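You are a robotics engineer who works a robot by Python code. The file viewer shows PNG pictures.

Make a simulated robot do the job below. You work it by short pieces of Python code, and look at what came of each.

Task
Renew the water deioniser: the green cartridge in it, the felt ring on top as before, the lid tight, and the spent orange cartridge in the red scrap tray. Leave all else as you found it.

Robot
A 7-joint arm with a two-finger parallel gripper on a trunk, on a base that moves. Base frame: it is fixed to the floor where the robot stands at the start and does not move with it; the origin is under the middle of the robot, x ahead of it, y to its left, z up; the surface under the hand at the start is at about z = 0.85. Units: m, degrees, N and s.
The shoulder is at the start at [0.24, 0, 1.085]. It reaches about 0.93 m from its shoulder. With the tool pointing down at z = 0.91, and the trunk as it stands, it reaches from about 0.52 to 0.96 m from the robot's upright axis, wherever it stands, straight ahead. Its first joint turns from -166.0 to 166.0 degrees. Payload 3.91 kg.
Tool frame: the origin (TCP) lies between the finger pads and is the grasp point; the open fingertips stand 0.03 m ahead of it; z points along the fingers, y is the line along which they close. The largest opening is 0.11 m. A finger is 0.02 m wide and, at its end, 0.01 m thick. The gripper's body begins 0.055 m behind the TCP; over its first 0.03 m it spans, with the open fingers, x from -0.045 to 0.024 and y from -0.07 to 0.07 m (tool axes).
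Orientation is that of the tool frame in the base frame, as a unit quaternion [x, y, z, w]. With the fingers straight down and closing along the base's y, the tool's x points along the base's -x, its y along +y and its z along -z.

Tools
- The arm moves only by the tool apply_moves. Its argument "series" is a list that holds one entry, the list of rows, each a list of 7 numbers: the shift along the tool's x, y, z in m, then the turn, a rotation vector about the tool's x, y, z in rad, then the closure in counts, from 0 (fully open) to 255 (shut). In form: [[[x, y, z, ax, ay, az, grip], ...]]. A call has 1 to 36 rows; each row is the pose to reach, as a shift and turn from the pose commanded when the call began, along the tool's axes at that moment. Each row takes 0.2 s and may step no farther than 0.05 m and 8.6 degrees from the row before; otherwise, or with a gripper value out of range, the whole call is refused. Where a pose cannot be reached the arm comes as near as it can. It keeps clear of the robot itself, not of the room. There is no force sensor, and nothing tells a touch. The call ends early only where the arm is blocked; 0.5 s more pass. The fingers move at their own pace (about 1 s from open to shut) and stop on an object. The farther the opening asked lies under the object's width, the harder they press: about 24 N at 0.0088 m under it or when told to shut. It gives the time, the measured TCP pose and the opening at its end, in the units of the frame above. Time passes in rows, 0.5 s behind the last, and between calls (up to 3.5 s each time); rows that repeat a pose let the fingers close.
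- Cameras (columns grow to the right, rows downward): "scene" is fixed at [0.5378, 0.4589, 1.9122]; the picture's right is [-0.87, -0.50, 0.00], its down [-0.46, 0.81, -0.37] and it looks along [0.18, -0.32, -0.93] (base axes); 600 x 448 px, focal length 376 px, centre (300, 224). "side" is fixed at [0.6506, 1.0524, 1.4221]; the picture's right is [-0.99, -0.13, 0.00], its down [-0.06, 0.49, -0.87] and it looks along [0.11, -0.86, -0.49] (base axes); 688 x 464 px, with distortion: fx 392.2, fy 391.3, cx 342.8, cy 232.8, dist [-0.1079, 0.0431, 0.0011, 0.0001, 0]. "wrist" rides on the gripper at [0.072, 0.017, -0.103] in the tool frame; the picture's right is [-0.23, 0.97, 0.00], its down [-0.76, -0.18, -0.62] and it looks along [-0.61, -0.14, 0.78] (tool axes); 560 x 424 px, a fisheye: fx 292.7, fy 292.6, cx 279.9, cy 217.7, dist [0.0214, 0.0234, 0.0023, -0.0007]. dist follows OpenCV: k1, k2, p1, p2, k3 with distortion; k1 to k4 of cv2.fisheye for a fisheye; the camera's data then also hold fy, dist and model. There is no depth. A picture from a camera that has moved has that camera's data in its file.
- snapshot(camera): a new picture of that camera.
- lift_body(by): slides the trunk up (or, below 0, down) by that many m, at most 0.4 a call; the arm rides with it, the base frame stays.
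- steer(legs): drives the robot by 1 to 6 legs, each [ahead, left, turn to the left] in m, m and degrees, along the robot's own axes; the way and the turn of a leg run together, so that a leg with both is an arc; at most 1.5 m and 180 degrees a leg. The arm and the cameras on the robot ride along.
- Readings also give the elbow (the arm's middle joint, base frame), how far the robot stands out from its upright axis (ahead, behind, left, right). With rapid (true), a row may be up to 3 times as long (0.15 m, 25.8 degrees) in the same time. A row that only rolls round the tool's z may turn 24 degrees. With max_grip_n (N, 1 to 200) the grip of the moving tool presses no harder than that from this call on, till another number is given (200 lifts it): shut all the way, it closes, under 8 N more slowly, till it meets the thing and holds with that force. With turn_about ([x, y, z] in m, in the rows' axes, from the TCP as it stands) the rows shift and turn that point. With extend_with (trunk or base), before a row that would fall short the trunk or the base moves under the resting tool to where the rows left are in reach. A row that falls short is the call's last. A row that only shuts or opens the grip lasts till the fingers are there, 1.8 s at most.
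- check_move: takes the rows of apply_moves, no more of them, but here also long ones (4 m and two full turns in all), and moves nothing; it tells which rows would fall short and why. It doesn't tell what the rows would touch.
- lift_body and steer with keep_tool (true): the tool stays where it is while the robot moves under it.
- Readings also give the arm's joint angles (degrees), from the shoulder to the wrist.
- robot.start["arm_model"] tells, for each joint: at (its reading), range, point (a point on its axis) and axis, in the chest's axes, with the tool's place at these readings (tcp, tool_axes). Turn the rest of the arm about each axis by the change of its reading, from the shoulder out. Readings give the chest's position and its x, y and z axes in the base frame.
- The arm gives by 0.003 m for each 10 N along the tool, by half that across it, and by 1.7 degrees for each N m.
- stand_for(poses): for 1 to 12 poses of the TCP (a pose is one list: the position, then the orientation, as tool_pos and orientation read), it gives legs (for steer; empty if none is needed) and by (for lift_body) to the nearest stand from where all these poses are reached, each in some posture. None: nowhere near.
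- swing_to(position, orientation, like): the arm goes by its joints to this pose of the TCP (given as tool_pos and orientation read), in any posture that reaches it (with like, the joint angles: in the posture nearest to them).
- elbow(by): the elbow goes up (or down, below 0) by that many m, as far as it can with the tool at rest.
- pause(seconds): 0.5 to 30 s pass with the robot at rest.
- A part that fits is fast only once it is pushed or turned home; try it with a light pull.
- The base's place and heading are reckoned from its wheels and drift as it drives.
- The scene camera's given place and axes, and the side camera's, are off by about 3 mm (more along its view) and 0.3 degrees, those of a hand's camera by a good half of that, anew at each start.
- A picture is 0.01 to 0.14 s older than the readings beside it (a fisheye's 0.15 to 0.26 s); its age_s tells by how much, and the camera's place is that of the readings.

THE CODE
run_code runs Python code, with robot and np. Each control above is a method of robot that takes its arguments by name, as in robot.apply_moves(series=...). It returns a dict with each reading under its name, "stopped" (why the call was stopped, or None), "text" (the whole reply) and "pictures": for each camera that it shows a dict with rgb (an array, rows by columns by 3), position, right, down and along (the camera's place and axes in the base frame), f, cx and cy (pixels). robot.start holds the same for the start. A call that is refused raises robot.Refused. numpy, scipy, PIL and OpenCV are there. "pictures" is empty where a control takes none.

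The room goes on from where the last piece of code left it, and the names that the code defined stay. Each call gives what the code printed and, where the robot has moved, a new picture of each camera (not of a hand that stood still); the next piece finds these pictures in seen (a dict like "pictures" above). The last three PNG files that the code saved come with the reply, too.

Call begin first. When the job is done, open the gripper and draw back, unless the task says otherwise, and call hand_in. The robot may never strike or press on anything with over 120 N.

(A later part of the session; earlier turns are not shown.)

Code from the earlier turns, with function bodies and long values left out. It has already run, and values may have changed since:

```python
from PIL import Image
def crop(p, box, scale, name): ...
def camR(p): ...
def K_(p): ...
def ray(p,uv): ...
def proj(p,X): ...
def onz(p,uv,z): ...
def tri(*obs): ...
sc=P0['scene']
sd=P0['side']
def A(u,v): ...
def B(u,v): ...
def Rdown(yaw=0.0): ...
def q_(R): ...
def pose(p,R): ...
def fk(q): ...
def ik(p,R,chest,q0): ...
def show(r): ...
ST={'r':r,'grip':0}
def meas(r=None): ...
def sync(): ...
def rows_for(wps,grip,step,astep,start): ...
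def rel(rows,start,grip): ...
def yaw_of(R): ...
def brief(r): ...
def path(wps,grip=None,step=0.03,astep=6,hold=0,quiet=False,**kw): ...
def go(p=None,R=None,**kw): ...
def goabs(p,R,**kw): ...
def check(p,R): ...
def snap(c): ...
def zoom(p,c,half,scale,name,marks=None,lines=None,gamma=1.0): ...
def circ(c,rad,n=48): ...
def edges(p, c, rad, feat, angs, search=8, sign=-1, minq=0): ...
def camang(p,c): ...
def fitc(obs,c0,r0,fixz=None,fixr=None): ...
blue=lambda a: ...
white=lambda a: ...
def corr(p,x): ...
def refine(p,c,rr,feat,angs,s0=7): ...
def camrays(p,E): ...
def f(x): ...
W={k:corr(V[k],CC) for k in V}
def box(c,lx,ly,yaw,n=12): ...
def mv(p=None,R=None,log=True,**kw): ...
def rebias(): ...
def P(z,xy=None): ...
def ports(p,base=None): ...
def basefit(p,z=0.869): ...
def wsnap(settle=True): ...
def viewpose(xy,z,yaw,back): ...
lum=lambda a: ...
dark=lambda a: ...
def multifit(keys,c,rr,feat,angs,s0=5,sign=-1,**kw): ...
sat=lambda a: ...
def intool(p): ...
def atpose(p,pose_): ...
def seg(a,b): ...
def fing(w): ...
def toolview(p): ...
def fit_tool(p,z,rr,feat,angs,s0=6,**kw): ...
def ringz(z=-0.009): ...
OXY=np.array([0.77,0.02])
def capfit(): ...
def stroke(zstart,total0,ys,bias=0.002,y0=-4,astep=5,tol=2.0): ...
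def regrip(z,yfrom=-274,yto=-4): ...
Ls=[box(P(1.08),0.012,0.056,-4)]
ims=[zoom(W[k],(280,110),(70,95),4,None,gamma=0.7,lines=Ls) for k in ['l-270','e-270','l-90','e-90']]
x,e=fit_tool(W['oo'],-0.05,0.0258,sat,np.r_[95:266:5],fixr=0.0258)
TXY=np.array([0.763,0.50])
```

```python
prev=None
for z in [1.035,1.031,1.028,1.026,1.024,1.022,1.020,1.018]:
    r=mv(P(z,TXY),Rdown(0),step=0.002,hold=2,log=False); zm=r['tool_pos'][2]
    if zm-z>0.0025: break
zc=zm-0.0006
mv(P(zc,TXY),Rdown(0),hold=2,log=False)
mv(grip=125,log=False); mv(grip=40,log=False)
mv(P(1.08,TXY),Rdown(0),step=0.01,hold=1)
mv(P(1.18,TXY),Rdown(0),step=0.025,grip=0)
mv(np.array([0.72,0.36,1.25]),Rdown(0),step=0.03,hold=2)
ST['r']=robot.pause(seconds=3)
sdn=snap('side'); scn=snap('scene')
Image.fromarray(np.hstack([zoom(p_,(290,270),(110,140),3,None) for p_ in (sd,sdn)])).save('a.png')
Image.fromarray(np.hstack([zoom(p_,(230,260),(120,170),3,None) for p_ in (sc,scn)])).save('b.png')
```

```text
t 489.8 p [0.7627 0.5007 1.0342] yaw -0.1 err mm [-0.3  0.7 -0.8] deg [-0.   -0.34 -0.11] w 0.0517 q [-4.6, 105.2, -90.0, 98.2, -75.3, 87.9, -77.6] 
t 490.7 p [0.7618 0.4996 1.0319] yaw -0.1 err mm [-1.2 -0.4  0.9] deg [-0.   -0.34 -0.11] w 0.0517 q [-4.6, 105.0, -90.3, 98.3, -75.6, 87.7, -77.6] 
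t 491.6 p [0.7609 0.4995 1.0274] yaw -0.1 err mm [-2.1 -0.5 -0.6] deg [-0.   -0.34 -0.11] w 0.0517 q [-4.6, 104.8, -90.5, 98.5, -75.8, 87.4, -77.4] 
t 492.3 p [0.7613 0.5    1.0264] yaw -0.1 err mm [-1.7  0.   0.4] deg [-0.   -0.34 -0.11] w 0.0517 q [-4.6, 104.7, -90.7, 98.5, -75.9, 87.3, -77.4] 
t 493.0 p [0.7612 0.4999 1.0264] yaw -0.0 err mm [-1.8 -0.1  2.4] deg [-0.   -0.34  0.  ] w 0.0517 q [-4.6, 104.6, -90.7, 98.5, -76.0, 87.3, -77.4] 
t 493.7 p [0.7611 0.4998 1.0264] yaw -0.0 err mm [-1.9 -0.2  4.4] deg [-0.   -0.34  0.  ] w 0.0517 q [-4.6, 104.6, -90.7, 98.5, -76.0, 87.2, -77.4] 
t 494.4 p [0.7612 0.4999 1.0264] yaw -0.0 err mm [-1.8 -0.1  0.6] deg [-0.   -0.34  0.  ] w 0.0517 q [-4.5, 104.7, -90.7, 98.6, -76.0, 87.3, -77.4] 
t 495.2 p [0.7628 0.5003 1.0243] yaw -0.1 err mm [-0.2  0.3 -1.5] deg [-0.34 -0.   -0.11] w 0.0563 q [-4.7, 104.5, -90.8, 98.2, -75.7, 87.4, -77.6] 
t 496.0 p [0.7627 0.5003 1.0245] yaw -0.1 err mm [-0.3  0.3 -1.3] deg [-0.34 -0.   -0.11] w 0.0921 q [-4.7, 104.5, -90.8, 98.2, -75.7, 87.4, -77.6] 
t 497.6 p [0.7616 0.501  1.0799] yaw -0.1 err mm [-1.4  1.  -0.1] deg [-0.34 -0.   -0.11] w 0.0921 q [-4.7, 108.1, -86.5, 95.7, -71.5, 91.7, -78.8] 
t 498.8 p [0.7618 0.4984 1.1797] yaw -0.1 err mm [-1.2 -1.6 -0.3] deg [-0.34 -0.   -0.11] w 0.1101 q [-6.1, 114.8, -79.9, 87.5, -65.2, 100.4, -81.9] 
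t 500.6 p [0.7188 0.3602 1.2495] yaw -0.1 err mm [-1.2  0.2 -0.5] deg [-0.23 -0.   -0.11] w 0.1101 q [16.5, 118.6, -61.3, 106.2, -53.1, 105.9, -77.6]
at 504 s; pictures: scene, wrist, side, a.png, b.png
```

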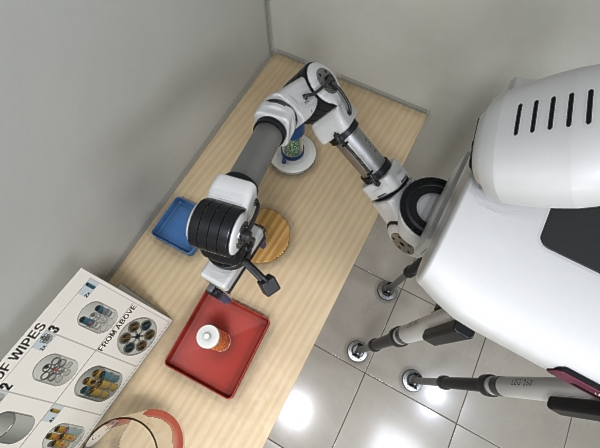

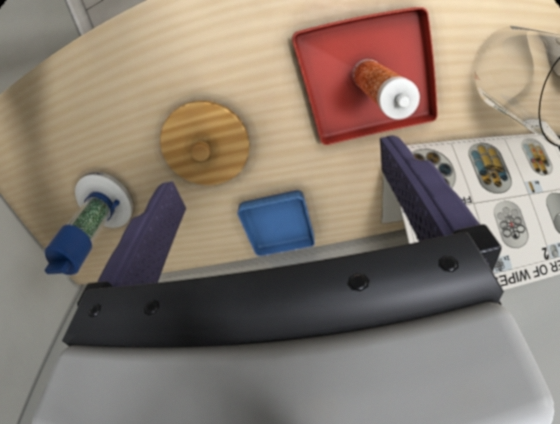

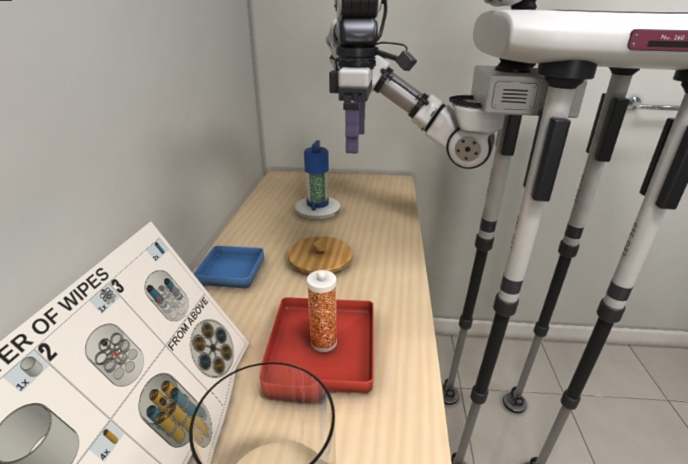

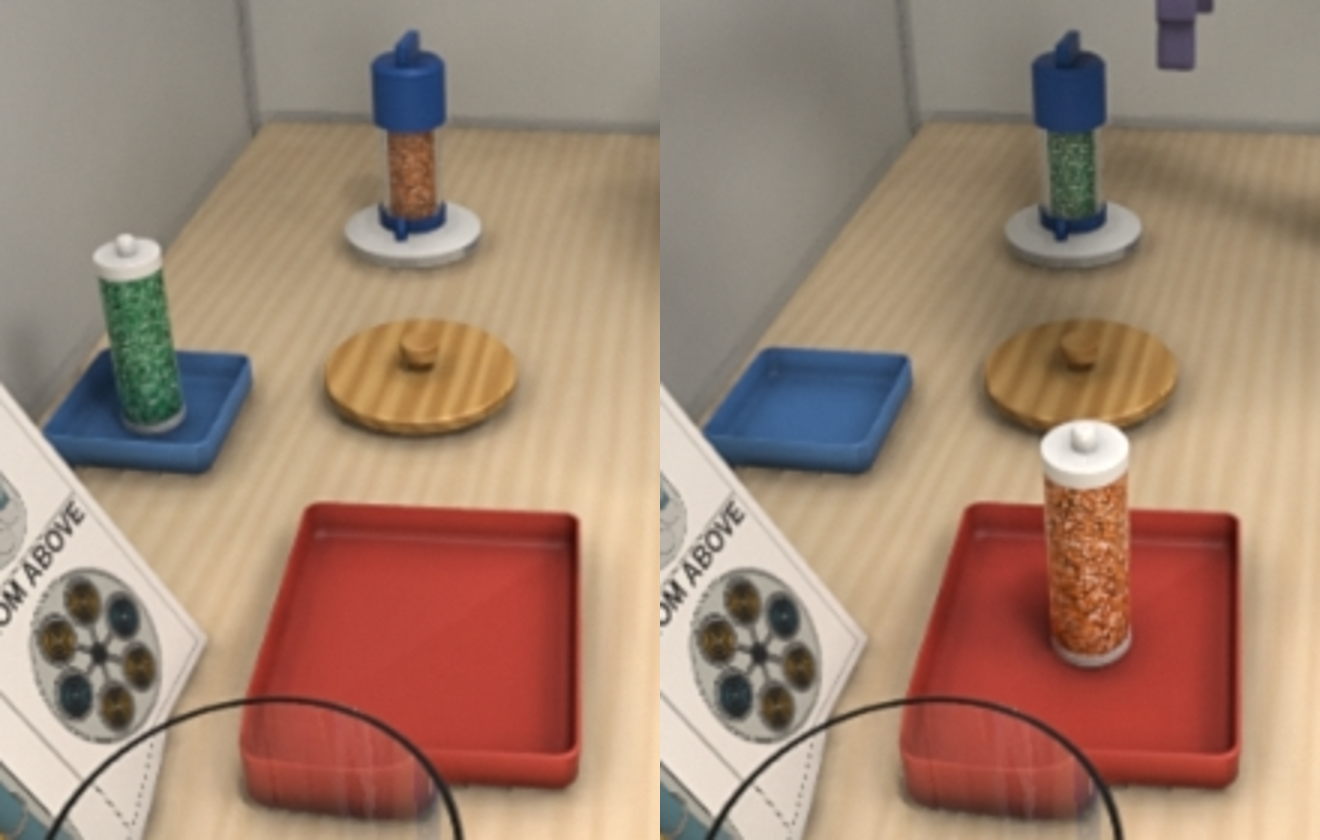

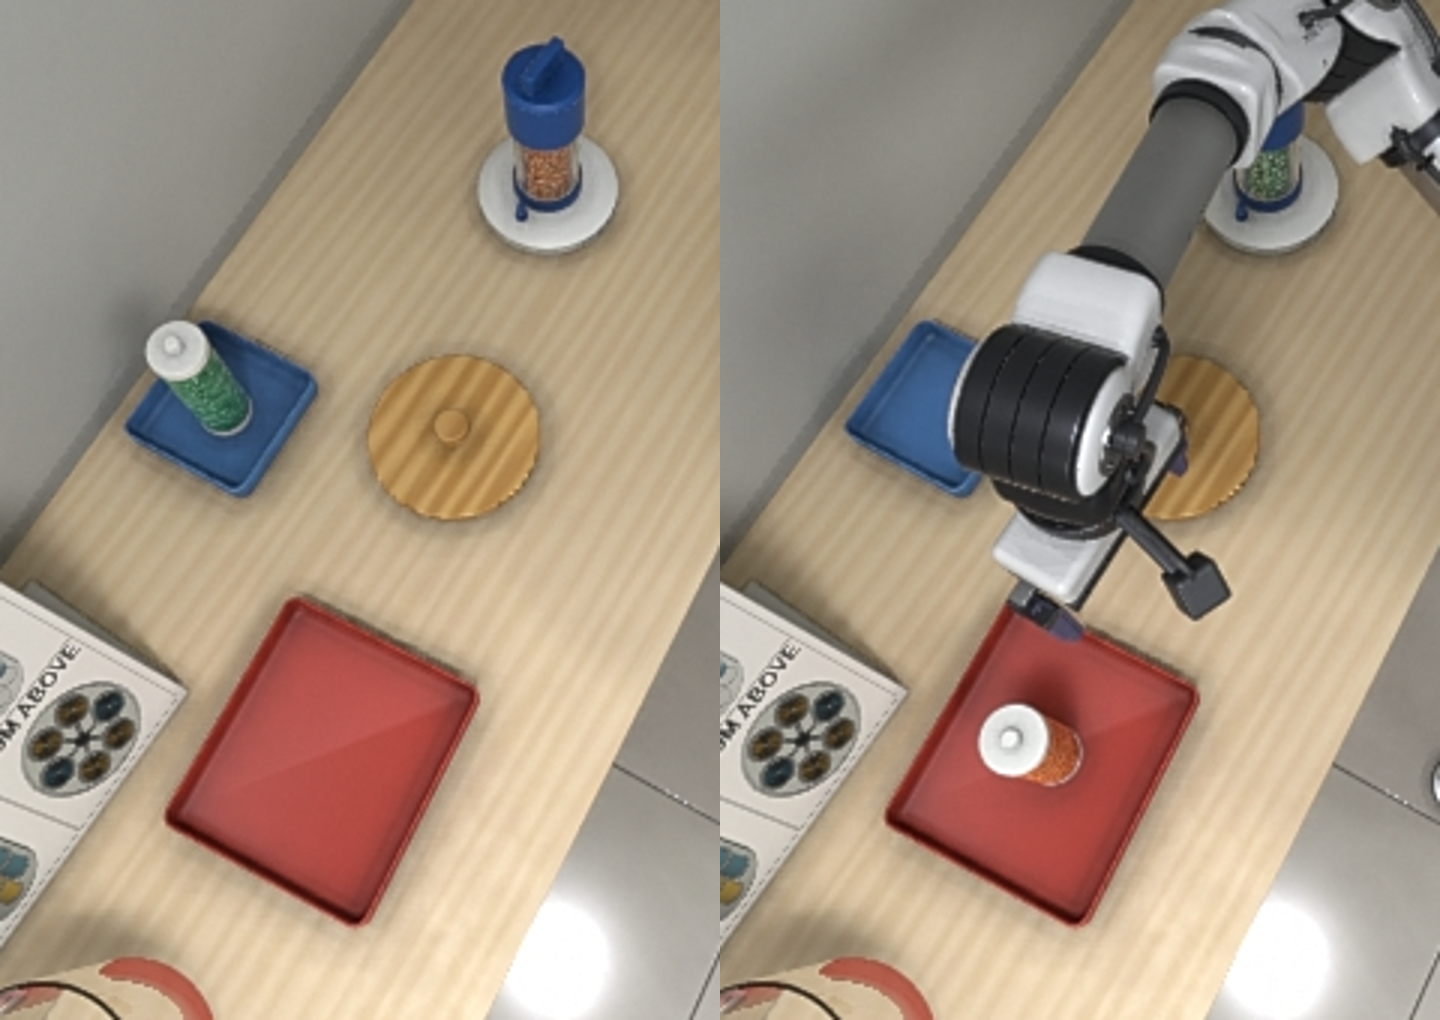

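```python
r=robot.steer(legs=[[-0.22,-0.08,0]]); ST['r']=r; show(r)
ST['r']=robot.pause(seconds=1)
```

```text
{'t': 505.7, 'tool_pos': [0.4956, 0.2796, 1.2501], 'orientation': [0.0, 1.0, -0.003, 0.0], 'width': 0.1101, 'joint angles': [16.4, 118.6, -61.3, 106.1, -53.1, 105.9, -77.6], 'elbow': [0.5418, -0.059, 1.3356], 'robot x, y, heading': [-0.0055, -0.0017, 0.1], 'chest position': [0.1371, -0.0013, 1.1492], 'stopped': None}
at 507 s; pictures: scene, wrist, side
```

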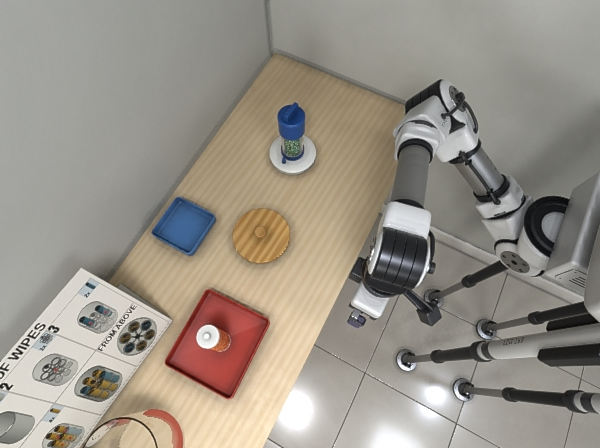

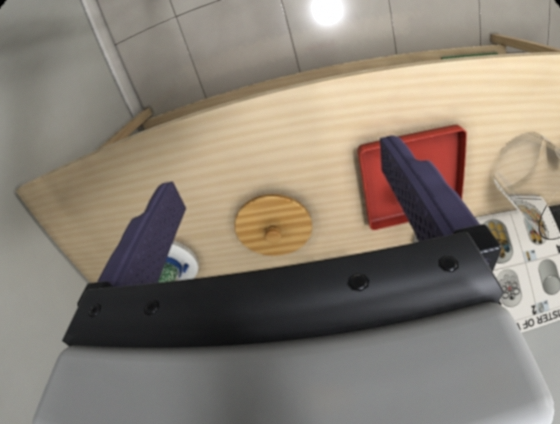

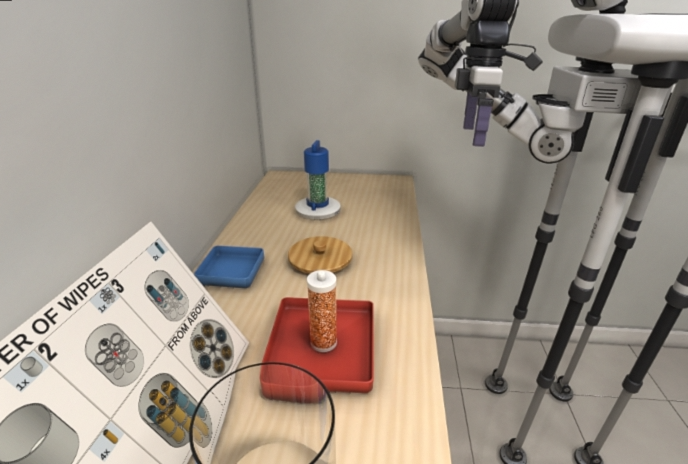

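Request:
hand_in()

```text
Handed in.
```

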